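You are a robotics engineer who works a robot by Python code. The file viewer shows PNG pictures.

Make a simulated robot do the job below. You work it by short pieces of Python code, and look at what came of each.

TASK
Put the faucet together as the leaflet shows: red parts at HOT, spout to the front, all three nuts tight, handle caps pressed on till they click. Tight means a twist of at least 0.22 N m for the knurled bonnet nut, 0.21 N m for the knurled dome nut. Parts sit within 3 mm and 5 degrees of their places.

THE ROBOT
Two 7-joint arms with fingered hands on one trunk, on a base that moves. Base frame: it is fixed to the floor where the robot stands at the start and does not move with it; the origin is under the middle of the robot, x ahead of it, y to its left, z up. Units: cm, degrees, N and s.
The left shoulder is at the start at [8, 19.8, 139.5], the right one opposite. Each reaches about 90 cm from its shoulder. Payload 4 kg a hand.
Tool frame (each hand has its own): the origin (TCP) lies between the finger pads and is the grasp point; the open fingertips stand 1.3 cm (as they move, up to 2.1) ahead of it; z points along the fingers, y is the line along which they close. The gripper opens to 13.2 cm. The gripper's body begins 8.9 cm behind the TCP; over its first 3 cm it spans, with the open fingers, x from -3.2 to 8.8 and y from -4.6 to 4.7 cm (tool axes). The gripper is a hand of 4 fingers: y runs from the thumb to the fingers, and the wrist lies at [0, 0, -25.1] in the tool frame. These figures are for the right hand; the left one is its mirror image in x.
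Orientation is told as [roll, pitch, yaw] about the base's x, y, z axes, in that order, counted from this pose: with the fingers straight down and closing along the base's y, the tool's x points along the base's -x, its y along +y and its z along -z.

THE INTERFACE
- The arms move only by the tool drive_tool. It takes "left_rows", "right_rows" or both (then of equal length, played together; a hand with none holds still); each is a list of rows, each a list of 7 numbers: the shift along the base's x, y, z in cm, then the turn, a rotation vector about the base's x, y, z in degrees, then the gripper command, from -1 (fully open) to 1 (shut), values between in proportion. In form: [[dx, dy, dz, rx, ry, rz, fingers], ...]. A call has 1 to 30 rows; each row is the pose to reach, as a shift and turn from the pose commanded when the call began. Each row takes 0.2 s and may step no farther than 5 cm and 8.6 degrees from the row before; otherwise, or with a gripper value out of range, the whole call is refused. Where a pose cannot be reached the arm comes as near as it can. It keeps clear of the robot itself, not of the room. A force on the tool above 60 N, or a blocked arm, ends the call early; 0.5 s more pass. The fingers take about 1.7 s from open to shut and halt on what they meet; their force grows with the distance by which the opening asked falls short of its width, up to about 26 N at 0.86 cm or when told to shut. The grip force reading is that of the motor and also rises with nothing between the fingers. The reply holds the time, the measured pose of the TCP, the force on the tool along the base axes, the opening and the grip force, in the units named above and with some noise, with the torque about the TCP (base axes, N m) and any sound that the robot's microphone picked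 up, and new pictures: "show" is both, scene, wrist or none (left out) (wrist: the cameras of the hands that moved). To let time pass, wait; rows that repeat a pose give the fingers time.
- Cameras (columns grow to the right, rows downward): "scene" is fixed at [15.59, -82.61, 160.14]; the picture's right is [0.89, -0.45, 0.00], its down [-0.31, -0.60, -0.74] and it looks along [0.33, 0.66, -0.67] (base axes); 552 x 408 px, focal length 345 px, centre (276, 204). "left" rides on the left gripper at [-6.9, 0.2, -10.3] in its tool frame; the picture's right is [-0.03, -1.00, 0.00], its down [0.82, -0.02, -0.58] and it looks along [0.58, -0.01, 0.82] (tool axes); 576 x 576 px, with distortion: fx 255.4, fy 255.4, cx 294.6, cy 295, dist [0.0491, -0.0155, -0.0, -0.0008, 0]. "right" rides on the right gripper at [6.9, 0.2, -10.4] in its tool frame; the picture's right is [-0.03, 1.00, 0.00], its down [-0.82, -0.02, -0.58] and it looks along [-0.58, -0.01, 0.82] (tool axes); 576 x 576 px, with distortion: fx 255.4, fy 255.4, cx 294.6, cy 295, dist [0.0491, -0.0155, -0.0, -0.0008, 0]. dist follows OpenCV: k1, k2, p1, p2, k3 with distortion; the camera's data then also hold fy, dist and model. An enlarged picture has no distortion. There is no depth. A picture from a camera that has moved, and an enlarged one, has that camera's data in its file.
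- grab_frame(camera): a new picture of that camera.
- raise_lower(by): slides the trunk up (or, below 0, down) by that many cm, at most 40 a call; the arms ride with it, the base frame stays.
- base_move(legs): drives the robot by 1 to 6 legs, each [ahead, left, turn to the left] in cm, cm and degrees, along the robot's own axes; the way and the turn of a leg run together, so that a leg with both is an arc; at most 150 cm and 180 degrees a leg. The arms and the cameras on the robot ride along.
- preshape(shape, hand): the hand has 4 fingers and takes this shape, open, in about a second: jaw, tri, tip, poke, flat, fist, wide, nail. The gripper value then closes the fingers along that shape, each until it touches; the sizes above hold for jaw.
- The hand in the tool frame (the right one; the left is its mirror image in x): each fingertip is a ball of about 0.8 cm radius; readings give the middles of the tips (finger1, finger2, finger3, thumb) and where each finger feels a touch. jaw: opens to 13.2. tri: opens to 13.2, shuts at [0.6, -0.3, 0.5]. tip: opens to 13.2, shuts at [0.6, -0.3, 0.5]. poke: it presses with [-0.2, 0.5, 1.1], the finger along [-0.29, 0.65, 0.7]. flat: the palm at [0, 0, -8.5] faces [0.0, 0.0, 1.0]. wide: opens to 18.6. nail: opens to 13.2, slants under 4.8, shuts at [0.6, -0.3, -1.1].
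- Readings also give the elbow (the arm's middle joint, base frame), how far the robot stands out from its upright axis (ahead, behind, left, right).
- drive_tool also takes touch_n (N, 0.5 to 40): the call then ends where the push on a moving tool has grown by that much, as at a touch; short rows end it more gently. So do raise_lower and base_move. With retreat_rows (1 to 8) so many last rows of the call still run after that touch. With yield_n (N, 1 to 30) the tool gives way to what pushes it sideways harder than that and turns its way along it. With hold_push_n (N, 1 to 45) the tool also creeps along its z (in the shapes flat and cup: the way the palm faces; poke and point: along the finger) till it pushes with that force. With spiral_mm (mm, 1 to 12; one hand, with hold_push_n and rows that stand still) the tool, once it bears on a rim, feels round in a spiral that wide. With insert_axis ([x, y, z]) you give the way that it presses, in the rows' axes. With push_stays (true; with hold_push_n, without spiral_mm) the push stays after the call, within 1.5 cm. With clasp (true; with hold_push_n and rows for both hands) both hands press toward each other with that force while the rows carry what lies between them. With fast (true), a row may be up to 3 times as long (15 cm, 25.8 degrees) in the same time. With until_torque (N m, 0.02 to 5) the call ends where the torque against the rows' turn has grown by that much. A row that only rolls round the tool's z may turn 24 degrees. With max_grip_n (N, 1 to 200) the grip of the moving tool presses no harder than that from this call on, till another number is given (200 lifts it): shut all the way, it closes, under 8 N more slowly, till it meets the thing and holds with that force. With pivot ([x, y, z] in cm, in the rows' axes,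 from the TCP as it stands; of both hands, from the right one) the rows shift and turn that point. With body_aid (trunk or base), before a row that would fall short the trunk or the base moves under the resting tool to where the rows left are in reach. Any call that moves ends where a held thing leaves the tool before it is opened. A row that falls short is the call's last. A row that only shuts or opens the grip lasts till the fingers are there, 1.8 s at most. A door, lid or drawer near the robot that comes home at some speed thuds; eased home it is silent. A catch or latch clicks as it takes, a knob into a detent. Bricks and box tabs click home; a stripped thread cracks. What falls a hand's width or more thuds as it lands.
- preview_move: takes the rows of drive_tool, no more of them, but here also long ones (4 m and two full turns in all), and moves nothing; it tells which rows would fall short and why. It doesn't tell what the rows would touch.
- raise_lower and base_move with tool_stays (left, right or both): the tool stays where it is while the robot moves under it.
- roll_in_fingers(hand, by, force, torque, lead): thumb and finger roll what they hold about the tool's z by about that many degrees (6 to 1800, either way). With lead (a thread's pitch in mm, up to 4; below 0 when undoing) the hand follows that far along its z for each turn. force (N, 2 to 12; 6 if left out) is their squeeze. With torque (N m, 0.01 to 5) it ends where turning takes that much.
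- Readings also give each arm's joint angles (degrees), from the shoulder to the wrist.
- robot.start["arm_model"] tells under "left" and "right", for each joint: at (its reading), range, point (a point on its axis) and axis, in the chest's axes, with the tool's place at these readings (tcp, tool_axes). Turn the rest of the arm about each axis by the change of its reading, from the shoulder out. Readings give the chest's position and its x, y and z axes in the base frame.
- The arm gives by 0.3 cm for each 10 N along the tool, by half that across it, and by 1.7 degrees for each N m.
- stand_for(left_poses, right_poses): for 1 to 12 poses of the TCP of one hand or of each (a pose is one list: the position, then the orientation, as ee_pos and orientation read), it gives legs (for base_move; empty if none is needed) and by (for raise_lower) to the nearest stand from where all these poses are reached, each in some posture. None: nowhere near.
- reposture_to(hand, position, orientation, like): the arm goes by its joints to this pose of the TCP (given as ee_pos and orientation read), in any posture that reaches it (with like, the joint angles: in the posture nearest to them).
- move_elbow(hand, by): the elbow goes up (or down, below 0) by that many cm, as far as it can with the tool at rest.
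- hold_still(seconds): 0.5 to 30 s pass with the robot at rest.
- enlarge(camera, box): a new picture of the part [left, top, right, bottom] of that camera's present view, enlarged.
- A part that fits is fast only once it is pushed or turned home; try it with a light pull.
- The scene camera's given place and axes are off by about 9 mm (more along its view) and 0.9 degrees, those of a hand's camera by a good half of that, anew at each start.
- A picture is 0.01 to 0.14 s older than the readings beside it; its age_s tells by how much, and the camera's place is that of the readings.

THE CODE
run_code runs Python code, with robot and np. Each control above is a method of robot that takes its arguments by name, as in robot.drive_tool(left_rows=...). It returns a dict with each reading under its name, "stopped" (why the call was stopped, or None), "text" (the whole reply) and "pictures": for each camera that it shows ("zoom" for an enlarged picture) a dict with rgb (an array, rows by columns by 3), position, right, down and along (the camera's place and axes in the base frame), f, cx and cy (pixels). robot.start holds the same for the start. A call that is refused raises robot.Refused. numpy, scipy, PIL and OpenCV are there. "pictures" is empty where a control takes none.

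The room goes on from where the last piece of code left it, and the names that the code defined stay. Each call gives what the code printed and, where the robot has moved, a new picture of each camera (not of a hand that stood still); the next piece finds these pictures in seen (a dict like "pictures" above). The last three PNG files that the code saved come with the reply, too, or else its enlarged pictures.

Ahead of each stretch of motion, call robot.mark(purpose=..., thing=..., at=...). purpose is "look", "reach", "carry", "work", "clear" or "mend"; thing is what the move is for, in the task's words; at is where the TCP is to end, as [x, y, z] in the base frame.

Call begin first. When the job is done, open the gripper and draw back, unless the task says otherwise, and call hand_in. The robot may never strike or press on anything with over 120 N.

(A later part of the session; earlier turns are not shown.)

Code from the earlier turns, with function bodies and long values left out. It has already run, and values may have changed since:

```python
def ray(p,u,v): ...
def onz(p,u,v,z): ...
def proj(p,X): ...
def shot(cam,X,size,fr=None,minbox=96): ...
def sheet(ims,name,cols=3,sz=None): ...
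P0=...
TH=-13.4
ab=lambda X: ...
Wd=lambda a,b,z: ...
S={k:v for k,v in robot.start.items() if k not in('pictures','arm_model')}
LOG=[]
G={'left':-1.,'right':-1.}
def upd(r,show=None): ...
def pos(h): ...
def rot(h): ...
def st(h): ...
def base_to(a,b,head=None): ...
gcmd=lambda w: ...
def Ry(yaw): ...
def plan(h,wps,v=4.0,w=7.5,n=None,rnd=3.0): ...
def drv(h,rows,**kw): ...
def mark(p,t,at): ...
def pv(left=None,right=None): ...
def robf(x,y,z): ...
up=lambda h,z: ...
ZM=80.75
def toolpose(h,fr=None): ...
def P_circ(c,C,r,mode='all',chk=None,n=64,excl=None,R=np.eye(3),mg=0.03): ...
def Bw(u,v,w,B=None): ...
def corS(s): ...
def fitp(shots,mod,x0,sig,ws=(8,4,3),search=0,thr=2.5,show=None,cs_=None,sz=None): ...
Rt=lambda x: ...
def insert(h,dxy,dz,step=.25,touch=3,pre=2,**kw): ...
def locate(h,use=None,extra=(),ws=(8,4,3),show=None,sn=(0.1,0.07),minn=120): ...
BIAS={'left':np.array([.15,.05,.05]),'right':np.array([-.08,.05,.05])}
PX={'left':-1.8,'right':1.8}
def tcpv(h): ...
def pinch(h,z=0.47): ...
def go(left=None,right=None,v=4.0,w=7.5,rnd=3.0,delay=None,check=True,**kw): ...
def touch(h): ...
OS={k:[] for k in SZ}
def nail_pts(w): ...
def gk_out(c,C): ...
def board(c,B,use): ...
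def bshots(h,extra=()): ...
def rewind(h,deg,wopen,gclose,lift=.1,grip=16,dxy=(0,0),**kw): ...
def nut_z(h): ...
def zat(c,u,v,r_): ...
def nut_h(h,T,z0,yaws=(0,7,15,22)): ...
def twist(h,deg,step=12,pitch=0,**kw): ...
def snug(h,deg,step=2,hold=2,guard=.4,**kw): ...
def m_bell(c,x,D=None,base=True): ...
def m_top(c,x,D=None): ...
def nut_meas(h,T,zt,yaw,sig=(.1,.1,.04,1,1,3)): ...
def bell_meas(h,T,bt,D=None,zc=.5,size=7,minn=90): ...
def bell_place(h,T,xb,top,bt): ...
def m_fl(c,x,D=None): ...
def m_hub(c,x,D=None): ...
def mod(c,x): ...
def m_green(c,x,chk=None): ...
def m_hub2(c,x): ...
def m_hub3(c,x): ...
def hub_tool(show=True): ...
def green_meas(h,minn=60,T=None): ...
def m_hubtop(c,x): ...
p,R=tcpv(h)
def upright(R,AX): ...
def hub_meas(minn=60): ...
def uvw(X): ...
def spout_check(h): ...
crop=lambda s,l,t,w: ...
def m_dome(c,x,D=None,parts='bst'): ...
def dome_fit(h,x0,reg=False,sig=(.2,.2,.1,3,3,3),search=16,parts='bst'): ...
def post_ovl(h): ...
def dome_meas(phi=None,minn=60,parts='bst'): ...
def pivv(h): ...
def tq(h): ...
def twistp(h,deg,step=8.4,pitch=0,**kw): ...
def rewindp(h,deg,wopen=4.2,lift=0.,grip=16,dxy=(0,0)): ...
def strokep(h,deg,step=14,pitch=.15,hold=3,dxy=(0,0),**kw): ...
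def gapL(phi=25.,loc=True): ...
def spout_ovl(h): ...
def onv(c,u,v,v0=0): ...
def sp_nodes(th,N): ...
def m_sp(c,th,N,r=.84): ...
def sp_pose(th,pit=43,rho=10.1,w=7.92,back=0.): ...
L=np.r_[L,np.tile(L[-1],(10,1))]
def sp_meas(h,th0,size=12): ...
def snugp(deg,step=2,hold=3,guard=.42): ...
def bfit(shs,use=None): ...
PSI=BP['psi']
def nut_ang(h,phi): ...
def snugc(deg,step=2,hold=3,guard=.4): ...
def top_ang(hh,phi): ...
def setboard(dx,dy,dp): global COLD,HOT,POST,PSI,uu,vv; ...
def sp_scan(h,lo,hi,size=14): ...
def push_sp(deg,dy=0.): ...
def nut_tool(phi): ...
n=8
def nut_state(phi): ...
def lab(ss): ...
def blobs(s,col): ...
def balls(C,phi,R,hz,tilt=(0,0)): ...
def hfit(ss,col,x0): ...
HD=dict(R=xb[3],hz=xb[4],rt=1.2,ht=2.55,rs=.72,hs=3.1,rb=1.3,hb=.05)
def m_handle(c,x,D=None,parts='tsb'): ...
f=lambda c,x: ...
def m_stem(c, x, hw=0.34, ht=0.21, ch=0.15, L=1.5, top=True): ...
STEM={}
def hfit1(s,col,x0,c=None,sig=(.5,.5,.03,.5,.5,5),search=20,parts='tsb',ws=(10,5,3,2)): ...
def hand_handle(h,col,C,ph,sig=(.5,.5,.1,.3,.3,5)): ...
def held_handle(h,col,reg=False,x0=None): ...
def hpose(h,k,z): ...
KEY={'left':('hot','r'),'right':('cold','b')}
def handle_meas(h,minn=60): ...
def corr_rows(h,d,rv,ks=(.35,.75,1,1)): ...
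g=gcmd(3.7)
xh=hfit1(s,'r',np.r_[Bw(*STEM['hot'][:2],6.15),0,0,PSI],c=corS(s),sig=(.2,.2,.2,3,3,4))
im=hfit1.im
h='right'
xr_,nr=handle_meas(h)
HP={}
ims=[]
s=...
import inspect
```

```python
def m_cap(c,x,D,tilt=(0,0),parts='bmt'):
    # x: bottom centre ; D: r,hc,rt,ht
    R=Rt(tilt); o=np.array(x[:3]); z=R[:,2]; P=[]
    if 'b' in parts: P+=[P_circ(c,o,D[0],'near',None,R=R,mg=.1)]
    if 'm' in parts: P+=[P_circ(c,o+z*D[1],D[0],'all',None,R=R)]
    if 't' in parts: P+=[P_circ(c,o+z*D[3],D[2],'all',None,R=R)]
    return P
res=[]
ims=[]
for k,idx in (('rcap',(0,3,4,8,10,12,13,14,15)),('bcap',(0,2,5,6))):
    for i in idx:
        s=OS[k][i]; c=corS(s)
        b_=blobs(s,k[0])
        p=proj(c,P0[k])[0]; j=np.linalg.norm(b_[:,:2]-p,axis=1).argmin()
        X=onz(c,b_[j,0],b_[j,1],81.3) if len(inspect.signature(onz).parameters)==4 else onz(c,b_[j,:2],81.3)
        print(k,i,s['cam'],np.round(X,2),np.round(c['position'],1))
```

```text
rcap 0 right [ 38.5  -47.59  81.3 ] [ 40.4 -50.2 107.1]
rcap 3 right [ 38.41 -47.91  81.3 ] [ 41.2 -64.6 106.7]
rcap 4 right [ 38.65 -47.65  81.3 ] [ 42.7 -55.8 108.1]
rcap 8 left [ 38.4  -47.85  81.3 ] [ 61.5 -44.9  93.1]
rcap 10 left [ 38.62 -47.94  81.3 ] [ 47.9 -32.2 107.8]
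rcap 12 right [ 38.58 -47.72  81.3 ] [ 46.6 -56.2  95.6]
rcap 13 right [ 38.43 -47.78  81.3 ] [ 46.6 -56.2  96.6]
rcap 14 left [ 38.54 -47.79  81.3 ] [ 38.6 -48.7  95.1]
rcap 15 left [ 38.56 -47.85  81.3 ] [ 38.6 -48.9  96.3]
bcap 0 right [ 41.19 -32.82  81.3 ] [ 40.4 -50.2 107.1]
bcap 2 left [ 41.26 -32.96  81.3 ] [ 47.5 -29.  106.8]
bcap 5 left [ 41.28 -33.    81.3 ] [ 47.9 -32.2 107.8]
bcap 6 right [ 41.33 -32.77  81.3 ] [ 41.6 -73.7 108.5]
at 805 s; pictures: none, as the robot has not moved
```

```python
sh=[OS['rcap'][i] for i in (8,12,13,14,15,10)]; cs=[corS(s) for s in sh]
off={id(c):i for i,c in enumerate(cs)}
x0=[1.1,.7,.9,.9]
for s,c in zip(sh,cs):
    b_=blobs(s,'r'); p=proj(c,P0['rcap'])[0]; j=np.linalg.norm(b_[:,:2]-p,axis=1).argmin(); x0+=list(onz(c,b_[j,0],b_[j,1],81.25)[:2])
mod=lambda c,x: m_cap(c,[x[4+2*off[id(c)]],x[5+2*off[id(c)]],ZM],x[:4])
x,sd,q=fitp(sh,mod,x0,[.2,.2,.2,.2]+[.3]*12,ws=(14,8,5,3),thr=1.0,cs_=cs)
print(np.round(x,3),np.round(sd,3),q); sheet(fitp.ims,'a.png',3,500)
```

```text
[  1.09   0.79   0.9    0.97  38.68 -47.69  38.62 -47.63  38.48 -47.7   38.52 -47.87  38.54 -47.92  38.57 -47.92] [0.   0.01 0.   0.01 0.02 0.01 0.   0.   0.   0.   0.   0.   0.   0.   0.01 0.01] (747, 0.45)
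at 805 s; pictures: a.png
```

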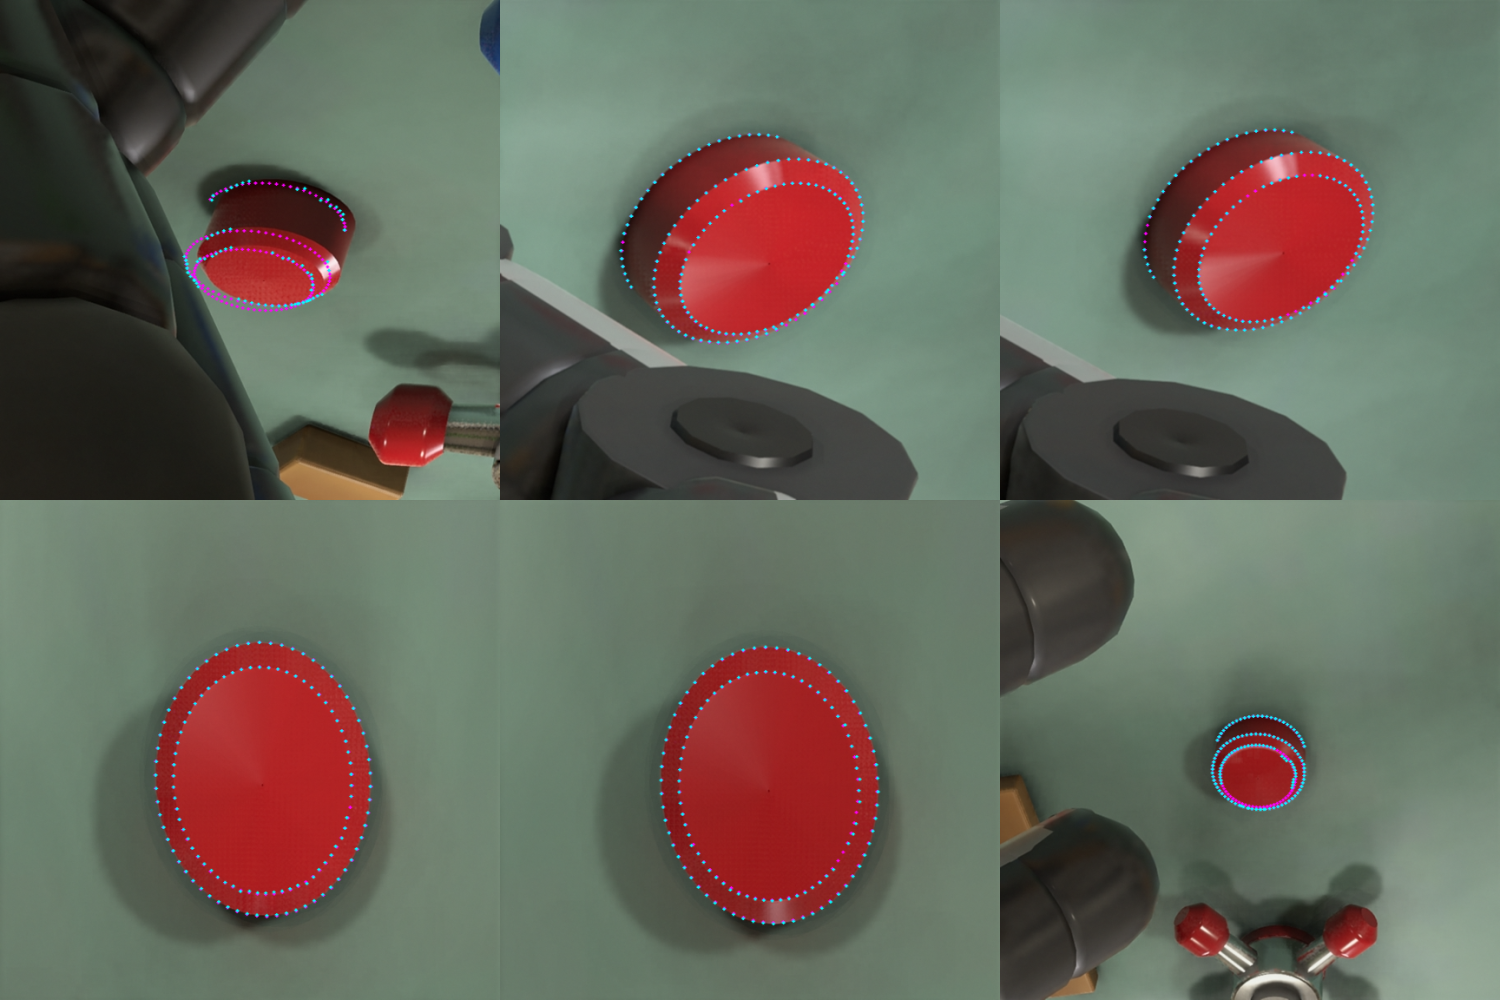

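```python
CAP=[1.09,.79,.9,.97]
for i,l in enumerate(LOG):
    for h in ('left','right'):
        if l.get(h+'_shape')=='nail' and i>0 and (LOG[i-1].get(h+'_opening') is None or abs(LOG[i-1][h+'_opening']-l[h+'_opening'])>.15):
            print(i,h,np.round(l[h+'_ee_pos'],1),np.round(l[h+'_orientation'],0),l[h+'_opening'],l[h+'_finger_force'],l[h+'_fingertips'])
print(S['text'])
```

```text
41 left [78.1 53.2 96.3] [ 0.  0. 77.] 12.3 0.0 [[-1.87, 7.19, 0.58], [1.76, 7.29, 0.54], [1.89, -7.3, 0.63], [-1.88, -7.24, 0.69]]
42 left [56.3  4.5 96.1] [ 0.  0. 77.] 13.16 0.1 [[-1.86, 7.27, 0.52], [1.82, 7.4, 0.6], [1.8, -7.34, 0.64], [-1.81, -7.35, 0.49]]
48 left [ 54.1 -34.3  87.9] [ 0. -0. 77.] 2.72 0.0 [[-1.78, 1.58, -1.49], [1.85, 1.5, -1.48], [1.84, -1.48, -1.51], [-1.83, -1.8, -1.41]]
49 left [ 54.3 -34.   81.1] [ 0. -0. 76.] 3.48 0.1 [[-1.78, 2.61, -1.01], [1.82, 2.57, -1.18], [1.81, -2.58, -1.1], [-1.71, -2.6, -1.11]]
51 left [ 54.3 -34.3  80.5] [ 0.  0. 76.] 0.96 5.0 [[-1.84, 1.49, -1.13], [1.87, 0.7, -1.16], [1.75, -0.67, -1.05], [-1.82, -1.87, -1.12]]
52 left [ 54.1 -34.2  82.7] [ 0. -0. 76.] 0.7 5.0 [[-1.79, 1.34, -1.11], [1.9, 0.62, -1.19], [1.78, -0.68, -1.24], [-1.82, -1.61, -1.17]]
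63 left [87.4 36.1 85.7] [-0.  0. 73.] 3.51 0.0 [[-1.81, 2.53, -1.14], [1.82, 2.65, -1.08], [1.81, -2.56, -0.97], [-1.78, -2.63, -1.08]]
66 right [67.1 20.2 96.2] [-0.  0. 76.] 12.28 0.0 [[1.82, 7.31, 0.44], [-1.8, 7.22, 0.58], [-1.82, -7.32, 0.64], [1.75, -7.23, 0.57]]
67 right [ 50.7 -42.6  96.1] [-0.  0. 76.] 13.13 0.0 [[1.78, 7.39, 0.49], [-1.8, 7.39, 0.52], [-1.77, -7.38, 0.63], [1.79, -7.39, 0.51]]
68 right [ 51.3 -41.6  82.2] [ 0.  0. 31.] 3.44 0.0 [[1.82, 2.51, -1.09], [-1.78, 2.52, -1.09], [-1.82, -2.51, -1.09], [1.8, -2.76, -1.09]]
70 right [ 51.5 -41.4  80.6] [ 0.  0. 31.] 0.81 5.3 [[1.84, 1.54, -1.12], [-1.8, 0.62, -1.17], [-1.85, -0.52, -1.1], [1.8, -1.62, -1.1]]
77 right [82.6 20.1 85.9] [-0.  0. 73.] 0.5 5.1 [[1.76, 1.43, -1.02], [-1.82, 0.52, -1.07], [-1.76, -0.61, -1.05], [1.85, -1.51, -1.05]]
78 right [82.6 20.1 85.9] [ 0.  0. 73.] 3.4 0.2 [[1.74, 2.59, -1.09], [-1.82, 2.63, -1.11], [-1.75, -2.59, -1.1], [1.81, -2.68, -1.12]]
158 left [69.6 37.4 96.1] [  0.   0. 120.] 12.49 0.0 [[-1.82, 7.27, 0.63], [1.79, 7.34, 0.57], [1.79, -7.22, 0.48], [-1.94, -7.24, 0.59]]
159 left [ 51.2 -35.6  96.1] [  0.   0. 120.] 13.19 0.1 [[-1.8, 7.46, 0.47], [1.85, 7.39, 0.5], [1.74, -7.37, 0.47], [-1.92, -7.52, 0.6]]
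160 left [ 48.1 -38.4  83. ] [-0.  0. 80.] 4.2 0.0 [[-1.82, 2.89, -1.11], [1.77, 2.97, -1.08], [1.81, -2.78, -1.06], [-1.83, -3.06, -0.99]]
163 left [ 48.3 -38.4  80.5] [-0.  0. 80.] 1.22 5.1 [[-1.81, 1.99, -1.06], [1.83, 0.55, -1.07], [1.78, -0.73, -1.1], [-1.87, -1.94, -1.06]]
164 left [ 48.2 -38.3  83. ] [-0.  0. 80.] 1.05 5.3 [[-1.84, 1.97, -0.99], [1.83, 0.55, -1.07], [1.78, -0.73, -1.1], [-1.93, -1.91, -1.01]]
173 left [83.3 28.8 92. ] [  0.   0. -17.] 4.25 0.1 [[-1.82, 3.0, -1.08], [1.74, 2.88, -1.18], [1.75, -2.91, -1.12], [-1.95, -3.02, -0.93]]
185 left [ 55.2 -48.6  80.6] [-0. -0. 30.] 1.29 5.0 [[-1.82, 1.9, -1.16], [1.82, 0.68, -1.16], [1.77, -0.58, -1.13], [-2.0, -2.02, -1.07]]
186 left [ 55.3 -48.5  83. ] [-0. -0. 30.] 1.09 4.8 [[-1.82, 1.9, -1.16], [1.82, 0.66, -1.25], [1.82, -0.57, -1.06], [-1.95, -1.98, -1.02]]
192 left [83.5 28.6 92.2] [  0.   0. -17.] 4.27 0.0 [[-1.78, 2.93, -1.08], [1.93, 2.93, -1.08], [1.81, -2.88, -1.08], [-1.94, -3.05, -1.13]]
193 left [88.6 46.9 95.7] [-0.  0. 73.] 7.04 0.0 [[-1.78, 4.26, 0.4], [1.72, 4.28, 0.39], [1.81, -4.31, 0.41], [-1.89, -4.26, 0.42]]
t: 804.6
left_ee_pos: [87.04, 36.81, 94.15]
left_orientation: [0.1, 1.1, 27.3]
left_wrist_force: [-0.4, -0.2, -0.6]
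left_torque: [-0.01, 0.02, 0.01]
left_opening: 3.64
left_finger_force: 0.1
left_shape: jaw
left_fingertips: [[-1.77, 2.71, 0.49], [1.8, 2.63, 0.55], [1.87, -2.63, 0.55], [-1.88, -2.63, 0.52]]
left_joint angles: [-10.0, 36.0, 41.7, 24.6, 134.4, 128.9, -86.5]
left_elbow: [59.07, 48.56, 116.18]
right_ee_pos: [81.99, 19.74, 94.22]
right_orientation: [-1.3, -1.6, 114.1]
right_wrist_force: [0.2, 1.3, -0.1]
right_torque: [0.02, -0.01, -0.02]
right_opening: 3.75
right_finger_force: 0.0
right_shape: jaw
right_fingertips: [[1.79, 2.61, 0.48], [-1.8, 2.59, 0.41], [-1.76, -2.68, 0.5], [1.88, -2.55, 0.54]]
right_joint angles: [-11.0, 30.4, 44.9, 30.0, 133.8, 131.9, -73.2]
right_elbow: [50.91, 19.72, 114.43]
right joints allow a turn about the tool's z of: [260.0, -100.0]
trunk travel left (down, up): [-70.7, 13.3]
robot x, y, heading: [21.86, 41.56, -12.2]
stands out: [72.8, 27.5, 27.6, 27.7]
chest position: [22.14, 41.36, 130.25]
chest axes: [[0.9766, -0.2151, -0.0035], [0.2151, 0.9766, 0.0], [0.0034, -0.0008, 1.0]]
stops so far: 2
at 805 s; pictures: none, as the robot has not moved
```

View /workdir/runs/start0/leaf.png

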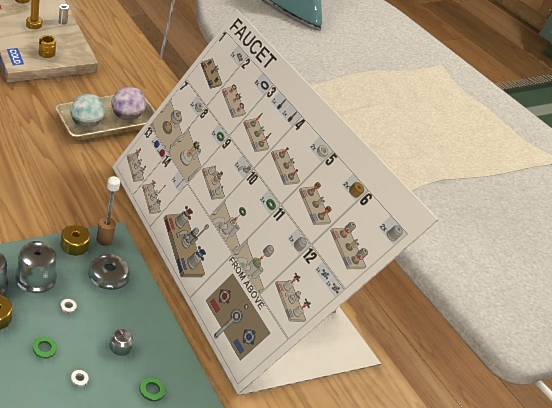

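```python
P0['rcap']=np.array([38.54,-47.85,81.3]); P0['bcap']=np.array([41.27,-32.92,81.3])
print(ab(P0['rcap']),ab(P0['bcap']))
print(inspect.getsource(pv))
A,B=6,-30
dh=S['robot x, y, heading'][2]-TH
def equiv(X):
    q=ab(X); return robf(q[0]-A,q[1]-B,X[2])
yR,yL=114-dh,27.3-dh
TR=P0['bcap']-Ry(yR)@np.array([1.8,0,0]); TL=P0['rcap']-Ry(yL)@np.array([-1.8,0,0])
print(ab(TR)-[A,B,0],ab(TL)-[A,B,0])
for z in (96,80.8):
    L=plan('left',[(robf(44,27,96.5),27.3,-1)]); R=plan('right',[(equiv(np.r_[TR[:2],z]),114,-1)])
    print(robot.preview_move(left_rows=L.tolist(),right_rows=R.tolist())['text'])
L=plan('left',[(equiv(np.r_[TL[:2],80.8]),27.3,-1)]); R=plan('right',[(robf(44,-26,96.5),114,-1)]); n=max(len(L),len(R))
L=plan('left',[(equiv(np.r_[TL[:2],80.8]),27.3,-1)],n=n); R=plan('right',[(robf(44,-26,96.5),114,-1)],n=n)
print(robot.preview_move(left_rows=L.tolist(),right_rows=R.tolist())['text'])
```

```text
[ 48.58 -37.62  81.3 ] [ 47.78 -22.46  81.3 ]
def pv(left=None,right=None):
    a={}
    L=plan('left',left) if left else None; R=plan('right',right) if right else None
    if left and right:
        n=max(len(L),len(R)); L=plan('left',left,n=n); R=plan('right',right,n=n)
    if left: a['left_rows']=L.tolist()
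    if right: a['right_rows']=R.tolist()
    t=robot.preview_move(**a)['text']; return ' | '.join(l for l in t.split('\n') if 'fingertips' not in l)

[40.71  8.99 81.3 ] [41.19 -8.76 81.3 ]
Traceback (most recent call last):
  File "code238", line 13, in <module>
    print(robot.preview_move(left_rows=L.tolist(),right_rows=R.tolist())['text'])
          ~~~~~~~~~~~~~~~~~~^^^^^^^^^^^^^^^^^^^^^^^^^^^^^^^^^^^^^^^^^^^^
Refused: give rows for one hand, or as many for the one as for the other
at 805 s; pictures: none, as the robot has not moved
```

```python
for z in (96,80.8):
    print(pv([(robf(44,27,96.5),27.3,-1)],[(equiv(np.r_[TR[:2],z]),114,-1)]))
print(pv([(equiv(np.r_[TL[:2],80.8]),27.3,-1)],[(robf(44,-26,96.5),114,-1)]))
for yl,yr in ((50,95),(75,75)):
  print(yl,yr,pv([(robf(44,27,96.5),yl,-1)],[(equiv(np.r_[TR[:2],80.8]),yr,-1)]))
  print(pv([(equiv(np.r_[TL[:2],80.8]),yl,-1)],[(robf(44,-26,96.5),yr,-1)]))
```

```text
every row is in reach
every row is in reach
every row is in reach
50 95 every row is in reach
every row is in reach
75 75 every row is in reach
every row is in reach
at 805 s; pictures: scene
```

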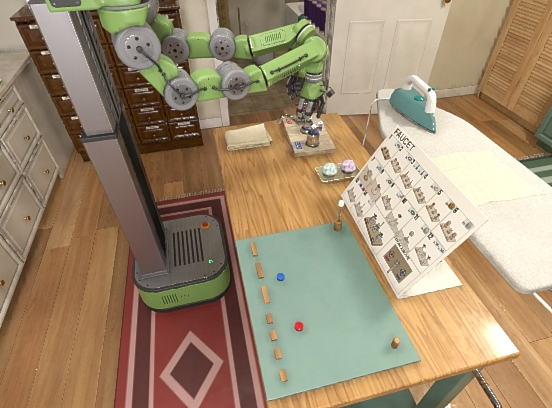

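```python
mark('reach','blue handle cap',np.r_[TR[:2],96])
go(left=[(up('left',96.5),27.3,G['left']),(robf(44,28.5,96.5),27.3,-1)],right=[(up('right',96.5),114,G['right']),(equiv(np.r_[TR[:2],96.0]),114,-1)])
for h in ('left','right'):
    upd(robot.preshape(shape='nail',hand=h)); G[h]=-1
base_to(A,B); st('left'); st('right')
```

```text
left t 807.6 pos [70.97 60.25 96.45] ab [55.08 75.06] ori [-0.2, -0.1, 27.3] F [-0.2, 1.0, 0.7] T [-0.04, 0.01, 0.0] open 13.11 grip 0.0
right t 807.6 pos [63.47 41.93 95.89] ab [52.02 55.5 ] ori [-0.1, -0.1, 114.0] F [0.4, -0.1, 0.0] T [0.01, -0.01, 0.0] open 13.03 grip 0.1
base [  5.79 -29.27] -13.3 chest [-0.87, -29.66, 129.9]
left t 813.7 pos [ 48.31 -12.11  96.44] ab [49.8  -0.58] ori [-0.3, 0.0, 26.1] F [-0.3, 0.3, 0.3] T [-0.01, 0.02, -0.02] open 13.13 grip 0.0
right t 813.7 pos [ 40.6  -30.24  96.07] ab [ 46.5  -20.01] ori [0.0, -0.1, 112.8] F [0.2, -0.2, 0.4] T [-0.04, 0.02, 0.02] open 13.02 grip 0.1
at 814 s; pictures: scene, right, left
```

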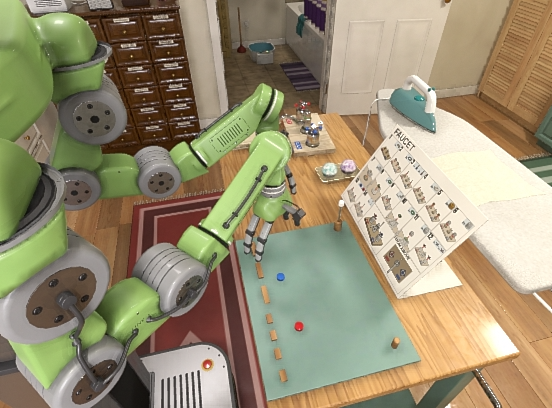

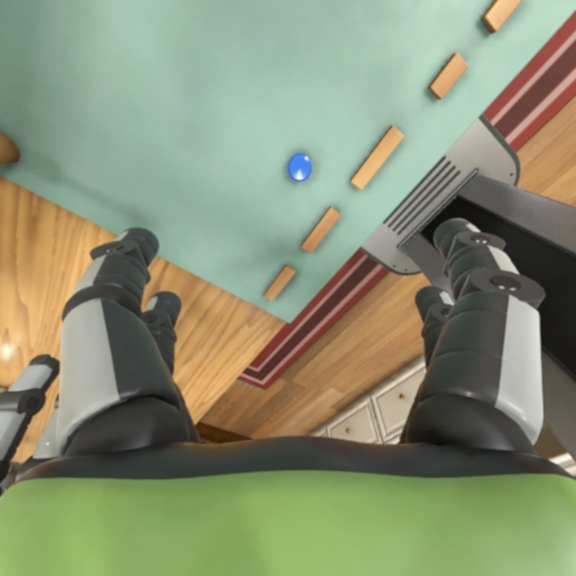

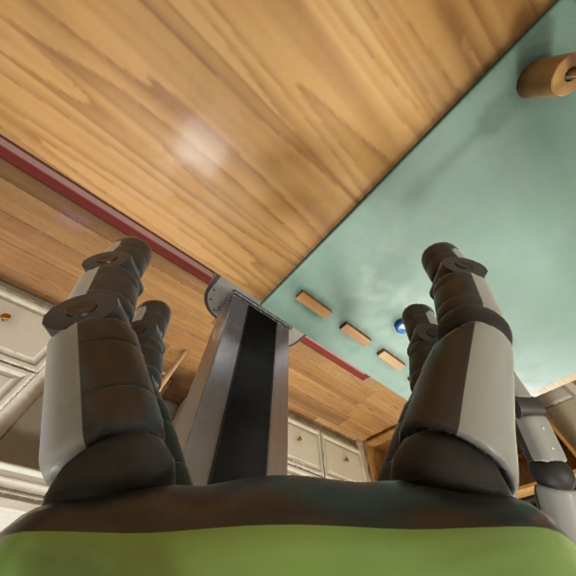

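```python
def capfit(h,X,col,z0=ZM,free=False,size=5):
    s=shot(h,X,size); c=corS(s); b_=blobs(s,col); p=proj(c,X)[0]; j=np.linalg.norm(b_[:,:2]-p,axis=1).argmin()
    x0=onz(c,b_[j,0],b_[j,1],z0+.55)
    x,sd,q=fitp([s],lambda c,x:m_cap(c,x[:3],CAP,x[3:5]),[x0[0],x0[1],z0,0,0],[.5,.5,.5 if free else .005,5 if free else .05,5 if free else .05],ws=(14,8,5,3),thr=1.0,cs_=[c])
    print('cap',np.round(x,2),np.round(sd,2),q); return x
xb=capfit('right',P0['bcap'],'b'); ims=fitp.ims
for cam in ('left','right','scene'):
    s=shot(cam,np.array([65.5,-24.7,87]),16)
    if s is not None: ims.append(s); OS['rod'].append(s)
sheet(ims,'a.png',2,500)
```

```text
cap [ 41.15 -32.71  80.75   0.     0.  ] [0.   0.   0.   0.05 0.05] (129, 0.63)
at 814 s; pictures: a.png
```

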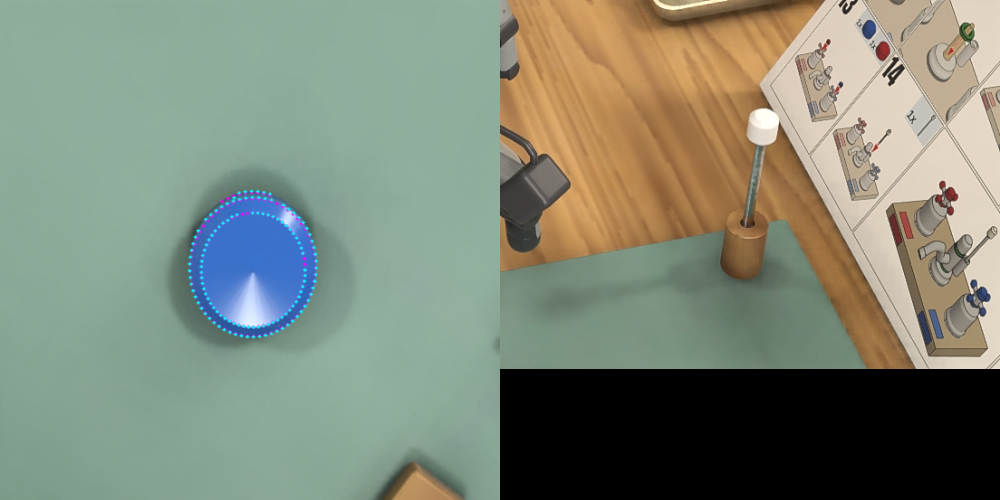

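```python
def tcp_for(h,X,yaw): return np.array(X)-Ry(yaw)@(np.array([PX[h],0,0])+BIAS[h]*[1,1,0])
yR=112.8
T=tcp_for('right',[xb[0],xb[1],82.6],yR); mark('reach','blue handle cap',np.r_[T[:2],80.8])
go(right=[(T,yR,gcmd(3.8))],v=3.0)
xb2=capfit('right',np.r_[xb[:2],81.3],'b',size=8); print(pinch('right',0),S['right_fingertips']); sheet(fitp.ims,'a.png',1,600)
```

```text
right t 815.7 pos [ 40.51 -31.39  82.57] ab [ 46.68 -21.15] ori [-0.1, -0.1, 112.8] F [0.1, 0.3, 0.7] T [0.03, -0.01, -0.03] open 4.78 grip 0.0
cap [ 41.16 -32.69  80.75  -0.    -0.  ] [0.   0.   0.   0.05 0.05] (145, 0.35)
[ 41.11 -32.74  82.45] [[1.88, 2.79, -1.09], [-1.84, 2.81, -1.05], [-1.85, -2.81, -0.99], [1.79, -2.9, -0.98]]
at 816 s; pictures: scene, right, a.png
```

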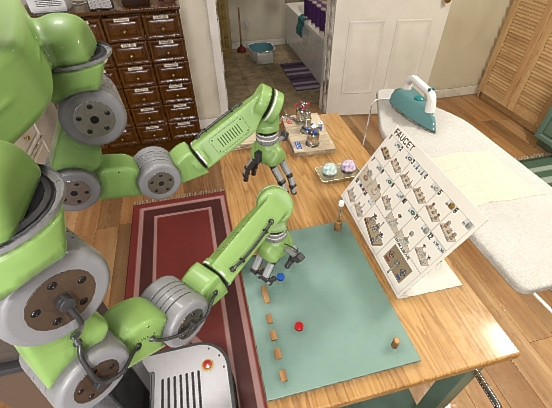

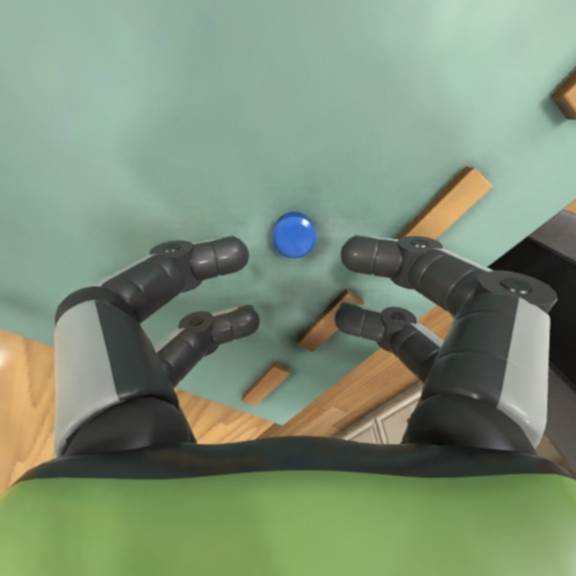

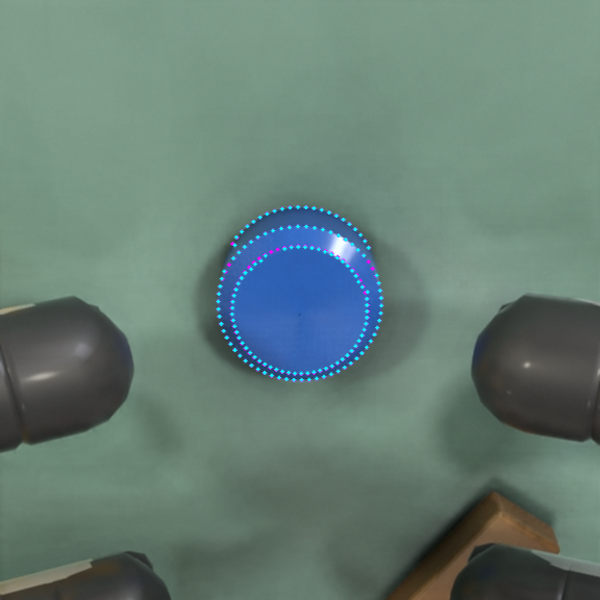

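```python
s1=shot('right',Wd(41.5,-22,81.2),12); s2=shot('scene',Wd(41.5,-25,81.2),22)
sheet([s1,s2],'a.png',2); print(s1['rgb'].shape,s2['rgb'].shape)
```

```text
(576, 576, 3) (408, 552, 3)
at 816 s; pictures: a.png
```

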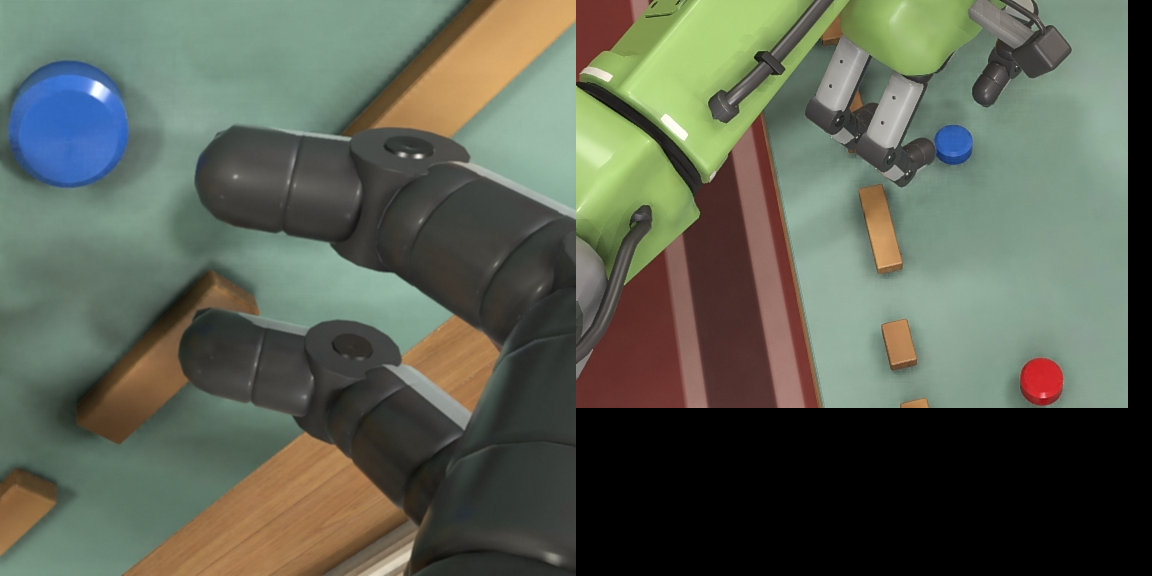

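```python
c1=corS(s1)
print('bottom corners',[np.round(ab(onz(c1,u,v,ZM)),2) for u,v in ((213,268),(78,398),(255,296))])
for z in (81.35,81.55,81.75): print(z,[np.round(ab(onz(c1,u,v,z))[:2],2) for u,v in ((218,286),(77,422),(122,443),(258,313))])
c2=corS(s2)
for z in (81.55,): print([np.round(ab(onz(c2,u-576,v,z))[:2],2) for u,v in ((860,188),(882,185),(902,263),(879,267),(881,322),(906,319),(917,361),(893,365))])
def ridge_clear(P,yaw,w,ridges,zt=81.6):
    H=nail_pts(w); X=P+H[:,:3]@Ry(yaw).T; Q=np.array([ab(x) for x in X]); out=[]
    for a0,a1,b0,b1 in ridges:
        d=np.c_[np.maximum(np.maximum(a0-Q[:,0],Q[:,0]-a1),0),np.maximum(np.maximum(b0-Q[:,1],Q[:,1]-b1),0),np.maximum(Q[:,2]-zt,0)]
        out.append(round(float((np.linalg.norm(d,axis=1)-H[:,3]).min()),2))
    return out
```

```text
bottom corners [array([ 43.04, -21.22,  80.75]), array([ 43.21, -16.31,  80.75]), array([ 41.75, -21.19,  80.75])]
81.35 [array([ 43.  , -21.18]), array([ 43.11, -16.1 ]), array([ 41.73, -16.13]), array([ 41.79, -21.13])]
81.55 [array([ 43.12, -21.27]), array([ 43.23, -16.27]), array([ 41.88, -16.3 ]), array([ 41.93, -21.22])]
81.75 [array([ 43.24, -21.35]), array([ 43.35, -16.44]), array([ 42.02, -16.47]), array([ 42.08, -21.31])]
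[array([ 41.95, -23.97]), array([ 43.18, -24.08]), array([ 43.17, -29.12]), array([ 41.93, -29.05]), array([ 41.35, -32.22]), array([ 42.64, -32.37]), array([ 42.66, -34.79]), array([ 41.43, -34.71])]
at 816 s; pictures: none, as the robot has not moved
```

```python
p,R=toolpose('right')
for (u,v),xs in (((409,147),(2.6,2.8,3.0)),((352,346),(-1.0,-.8,-.6)),((350,147),(2.7,)),((470,155),(2.7,))):
    o,d=ray(c1,u,v); o=R.T@(o-p); d=R.T@d
    print([np.round(o+d*(x-o[0])/d[0],2) for x in xs])
RID=[(41.85,43.2,-21.25,-16.3),(41.9,43.2,-29.1,-24.0)]
for yaw in range(20,200,10):
    T=tcp_for('right',[xb2[0],xb2[1],80.8],yaw); print(yaw,ridge_clear(T,yaw,3.6,RID),ridge_clear(T,yaw,2.2,RID))
print(S["right joints allow a turn about the tool's z of"] if "right joints allow a turn about the tool's z of" in S else '', S['right_joint angles'])
```

```text
[array([ 2.6 ,  4.76, -1.95]), array([ 2.8 ,  4.53, -2.39]), array([ 3.  ,  4.31, -2.82])]
[array([-1.  ,  4.7 , -1.96]), array([-0.8 ,  4.58, -2.2 ]), array([-0.6 ,  4.46, -2.43])]
[array([ 2.7 ,  3.86, -2.12])]
[array([ 2.7 ,  5.33, -2.47])]
20 [0.95, 4.0] [1.27, 3.81]
30 [0.47, 3.56] [0.79, 3.48]
40 [0.23, 3.11] [0.46, 3.1]
50 [0.08, 2.6] [0.28, 2.61]
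60 [0.02, 2.01] [0.21, 2.05]
70 [0.08, 1.37] [0.28, 1.43]
80 [-0.09, 0.74] [0.1, 0.84]
90 [-0.24, 0.21] [-0.05, 0.37]
100 [-0.37, 0.07] [-0.16, 0.27]
110 [-0.42, 0.22] [-0.25, 0.43]
120 [-0.45, 0.42] [-0.33, 0.75]
130 [0.2, 0.06] [-0.15, 0.24]
140 [0.94, -0.24] [0.4, -0.06]
150 [0.99, -0.38] [0.79, -0.22]
160 [0.41, -0.16] [0.34, -0.08]
170 [-0.05, 0.25] [-0.01, 0.21]
180 [-0.38, 0.77] [-0.25, 0.61]
190 [-0.53, 1.39] [-0.35, 1.11]
[230.0, -140.0] [-40.6, -8.3, 56.7, 53.7, 134.5, 127.8, -41.4]
at 816 s; pictures: none, as the robot has not moved
```

```python
def nail_pts(w):
    ty=w/2+.85; o=[]
    for sx in(1.8,-1.8):
        for sy in(1,-1):
            J=np.array([[sx,sy*ty,-1.1,.85],[sx,sy*(ty+1.9),-2.05,.92],[sx,sy*(5.0+.3*w),-5.0,1.2],[sx,sy*3.2,-9.5,1.3]])
            for a,b in zip(J[:-1],J[1:]): o+=[a+(b-a)*t for t in np.linspace(0,1,8)]
    return np.array(o)
for yaw in range(70,170,5):
    T=tcp_for('right',[xb2[0],xb2[1],80.8],yaw); print(yaw,[ridge_clear(T,yaw,w,RID) for w in (3.9,2.2,0)])
```

```text
70 [[0.3, 1.45], [0.63, 1.6], [1.35, 1.98]]
75 [[0.16, 1.15], [0.52, 1.33], [1.28, 1.82]]
80 [[0.03, 0.85], [0.4, 1.08], [1.04, 1.68]]
85 [[-0.08, 0.59], [0.28, 0.88], [0.83, 1.56]]
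90 [[-0.18, 0.38], [0.17, 0.73], [0.66, 1.48]]
95 [[-0.27, 0.27], [0.07, 0.65], [0.53, 1.44]]
100 [[-0.36, 0.28], [-0.0, 0.66], [0.44, 1.45]]
105 [[-0.42, 0.36], [-0.09, 0.75], [0.36, 1.5]]
110 [[-0.5, 0.46], [-0.15, 0.87], [0.29, 1.6]]
115 [[-0.54, 0.57], [-0.22, 1.02], [0.22, 1.72]]
120 [[-0.39, 0.74], [-0.26, 1.18], [0.16, 1.82]]
125 [[-0.06, 0.46], [-0.24, 0.84], [0.11, 1.49]]
130 [[0.31, 0.22], [-0.15, 0.56], [0.09, 1.17]]
135 [[0.69, 0.01], [0.09, 0.34], [0.09, 0.87]]
140 [[1.07, -0.19], [0.4, 0.16], [0.12, 0.62]]
145 [[1.36, -0.37], [0.73, -0.01], [0.16, 0.44]]
150 [[1.03, -0.44], [0.79, -0.11], [0.31, 0.33]]
155 [[0.72, -0.34], [0.55, -0.13], [0.34, 0.26]]
160 [[0.43, -0.18], [0.34, -0.06], [0.21, 0.24]]
165 [[0.17, 0.02], [0.15, 0.04], [0.12, 0.25]]
at 816 s; pictures: none, as the robot has not moved
```

```python
yR=70
p0=pinch('right',0); Xc=np.array([xb2[0],xb2[1]])
off=pos('right')-tcpv('right')[0]   # reported minus camera-model TCP
wp=[(tcp_for('right',[*Xc,z],y)+(off+rot('right')@BIAS['right'])*[1,1,0],y,gcmd(3.5)) for y,z in ((98,82.5),(84,82.35),(70,82.1))]
print(off,wp[-1][0])
mark('reach','blue handle cap',np.r_[wp[-1][0][:2],80.8])
go(right=wp,v=3.0)
xb3=capfit('right',np.r_[Xc,81.3],'b',size=8); print(pinch('right',0),S['right_fingertips']); sheet(fitp.ims,'a.png',1,600)
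```

```text
[ 0.09 -0.3   0.12] [ 41.81 -31.34  82.1 ]
right t 818.0 pos [ 41.85 -31.26  82.1 ] ab [ 47.96 -20.71] ori [0.2, 0.1, 70.0] F [0.3, -0.5, 0.4] T [0.0, 0.02, -0.01] open 3.45 grip 0.1
cap [ 41.28 -32.81  80.75  -0.     0.  ] [0.   0.   0.   0.05 0.05] (146, 0.22)
[ 41.26 -32.82  82.05] [[1.82, 2.45, -1.02], [-1.76, 2.45, -1.13], [-1.73, -2.57, -1.16], [1.82, -2.55, -0.99]]
at 818 s; pictures: scene, right, a.png
```

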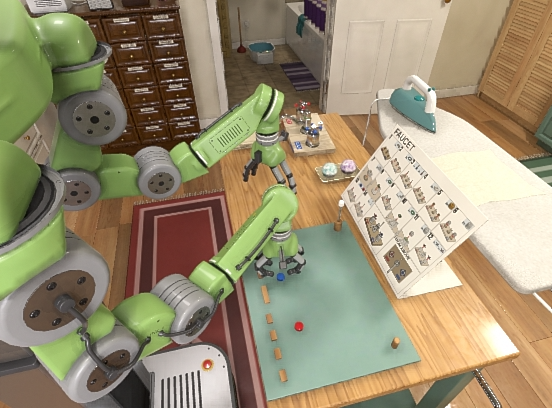

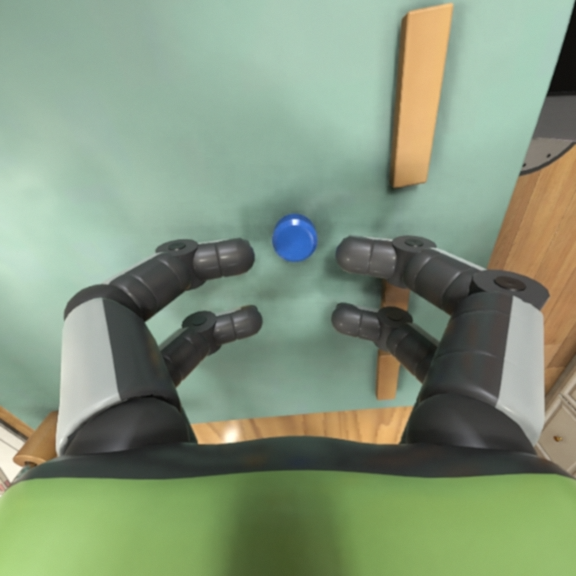

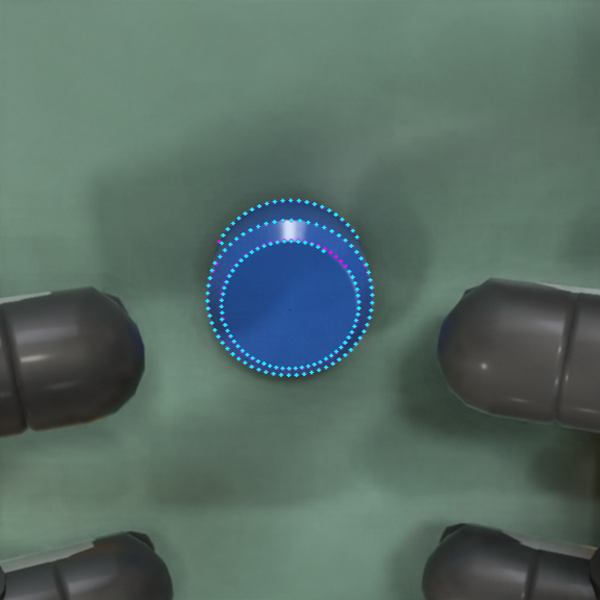

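```python
def cap_pick(h,d,z):
    dz=pos(h)[2]-z
    r=insert(h,d,dz,step=.35,touch=2.0,pre=1); touch(h)
    r=drv(h,[[0,0,0,0,0,0,1]]*6,max_grip_n=8); touch(h); print(S[h+'_fingertips'])
cap_pick('right',[0.01,0.01],80.76)
s=shot('right',np.r_[xb3[:2],81.3],7); sheet([s,shot('scene',np.r_[xb3[:2],81.3],10)],'a.png',2)
```

```text
right t 819.3 pos [ 41.79 -31.27  80.77] ab [ 47.9  -20.73] ori [0.2, 0.1, 70.1] F [-0.1, -0.9, -0.4] T [0.02, 0.01, -0.01] open 3.45 grip 0.0
right touch None
right t 821.6 pos [ 41.79 -31.27  80.8 ] ab [ 47.9  -20.73] ori [0.2, 0.1, 70.1] F [0.4, 0.3, 0.2] T [0.03, -0.01, 0.0] open 0.77 grip 7.9
right touch [[1.95, 1.04, -0.97], None, None, [1.82, -1.0, -1.02]]
[[1.75, 1.67, -1.05], [-1.7, 0.5, -1.09], [-1.74, -0.58, -1.12], [1.82, -1.56, -1.0]]
at 822 s; pictures: scene, right, a.png
```

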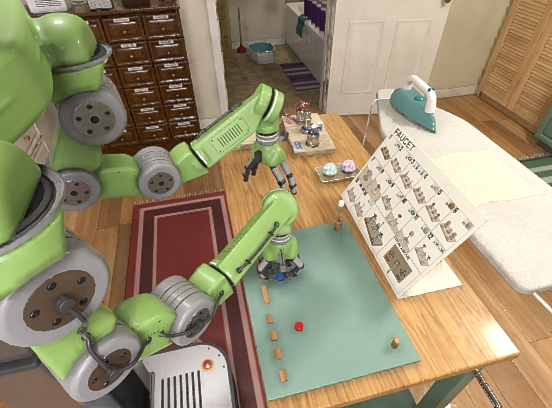

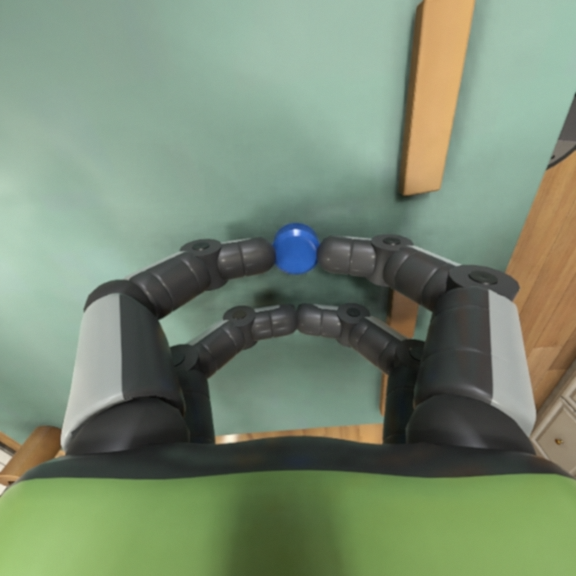

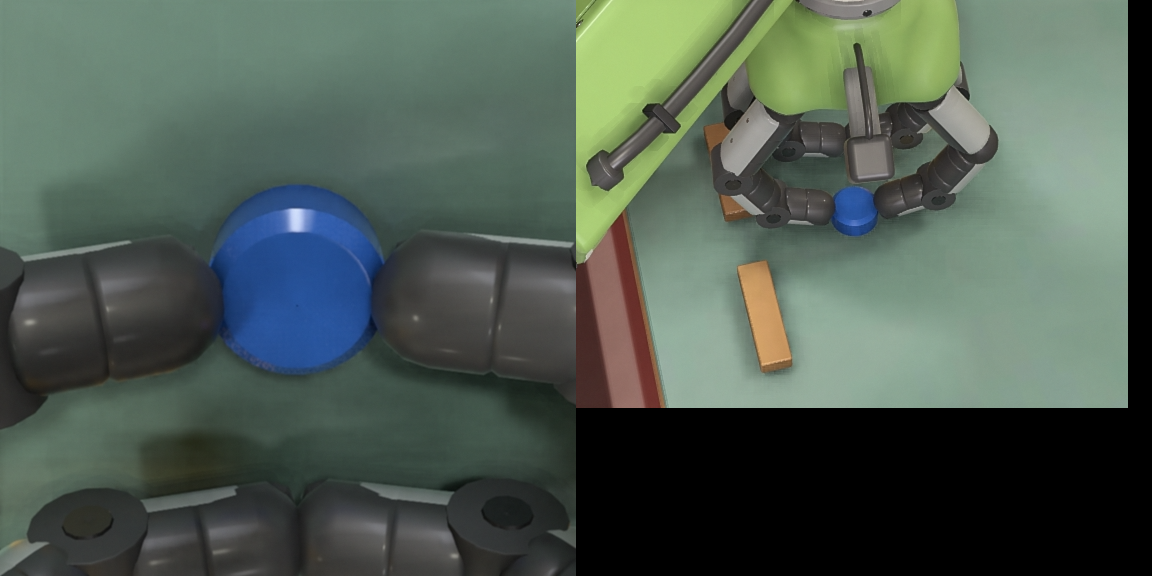

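```python
mark('carry','blue handle cap',up('right',83.4))
drv('right',[[0,0,z,0,0,0,1] for z in(.4,1.0,1.8,2.6)]); touch('right'); print(S['right_fingertips'])
Xh=pinch('right',-.3)
s=shot('right',Xh,7); sheet([s,shot('scene',Xh,10)],'a.png',2)
```

```text
right t 822.8 pos [ 41.84 -31.18  83.3 ] ab [ 47.93 -20.63] ori [0.1, 0.0, 70.1] F [1.1, 0.6, 0.8] T [0.04, 0.03, -0.02] open 0.64 grip 7.3
right touch [[1.89, 1.1, -1.02], None, None, [1.81, -1.04, -1.02]]
[[1.75, 1.67, -1.05], [-1.76, 0.48, -0.97], [-1.74, -0.58, -1.12], [1.92, -1.66, -1.06]]
at 823 s; pictures: scene, right, a.png
```

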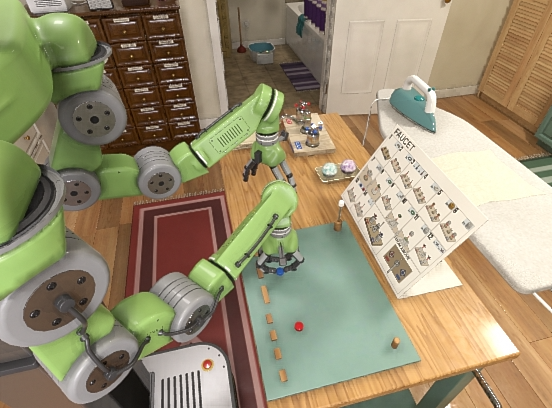

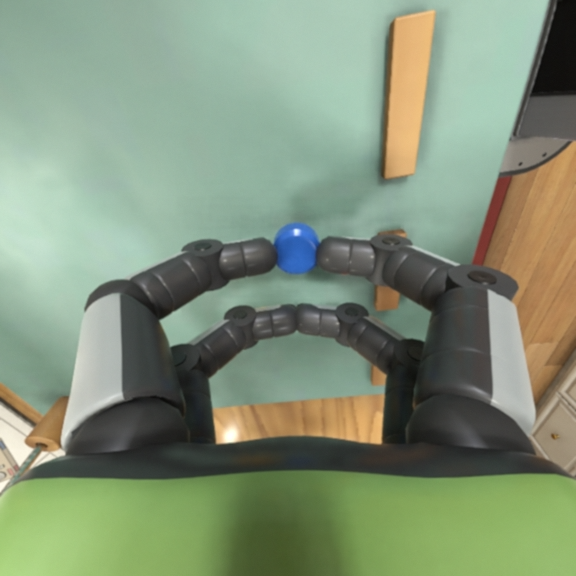

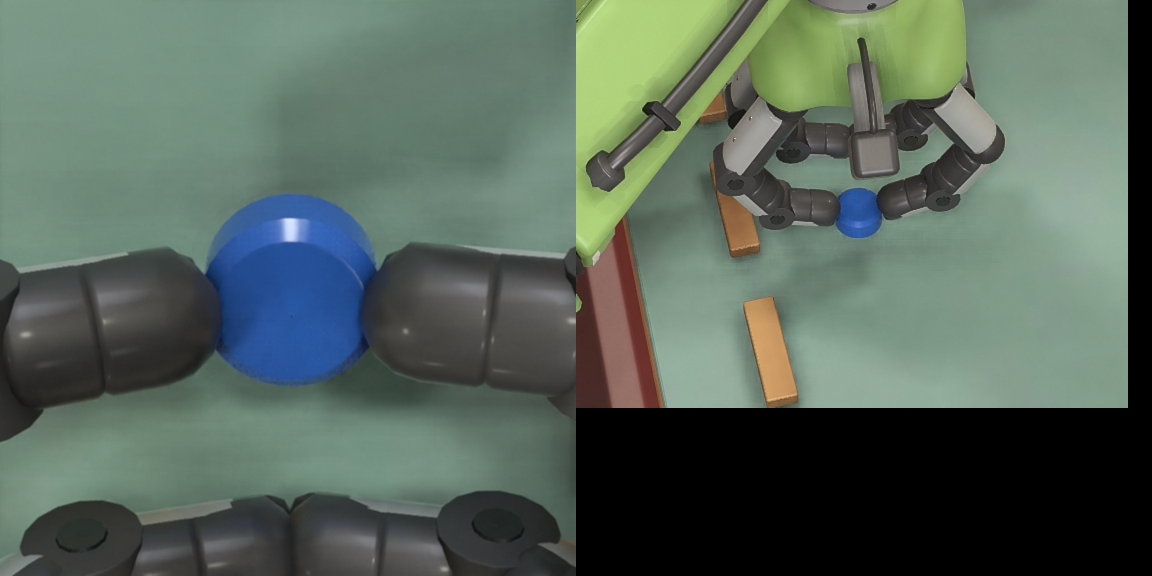

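```python
def cap_inhand(h,x0=None,size=6):
    p,R=toolpose(h); X=pinch(h,0.0) if x0 is None else p+R@x0
    s=shot(h,X+[0,0,.5],size); c=corS(s)
    # keep clear of the fingers
    cy=proj(c,X+[0,0,.8])[0]; e=proj(c,X+[0,0,.8]+R[:,1]*.8)[0]; wd=abs(e[0]-cy[0])
    s['keep']=lambda uv: (np.abs(uv[:,0]-cy[0])<wd)|(uv[:,1]<cy[1]-1.1*wd)
    x,sd,q=fitp([s],lambda c,x:m_cap(c,x[:3],CAP,x[3:5]),[*X,0,0],[.3,.3,.15,6,6],ws=(12,7,4,3),thr=.8,cs_=[c],search=12)
    t=R.T@(x[:3]-p); ax=R.T@Rt(x[3:5])[:,2]
    print('in hand',np.round(t,2),'axis',np.round(ax,3),'world',np.round(x,2),np.round(sd,2),q); return t,ax,x
tR,axR,_=cap_inhand('right'); im=fitp.ims[0]
s2=shot('scene',Wd(43,-39,81.2),18); sheet([im,s2],'a.png',2)
```

```text
in hand [1.7  0.08 0.09] axis [-0. -0. -1.] world [ 41.2  -32.45  83.28  -0.15   0.21] [0.01 0.01 0.03 0.44 0.74] (93, 0.39)
at 823 s; pictures: a.png
```

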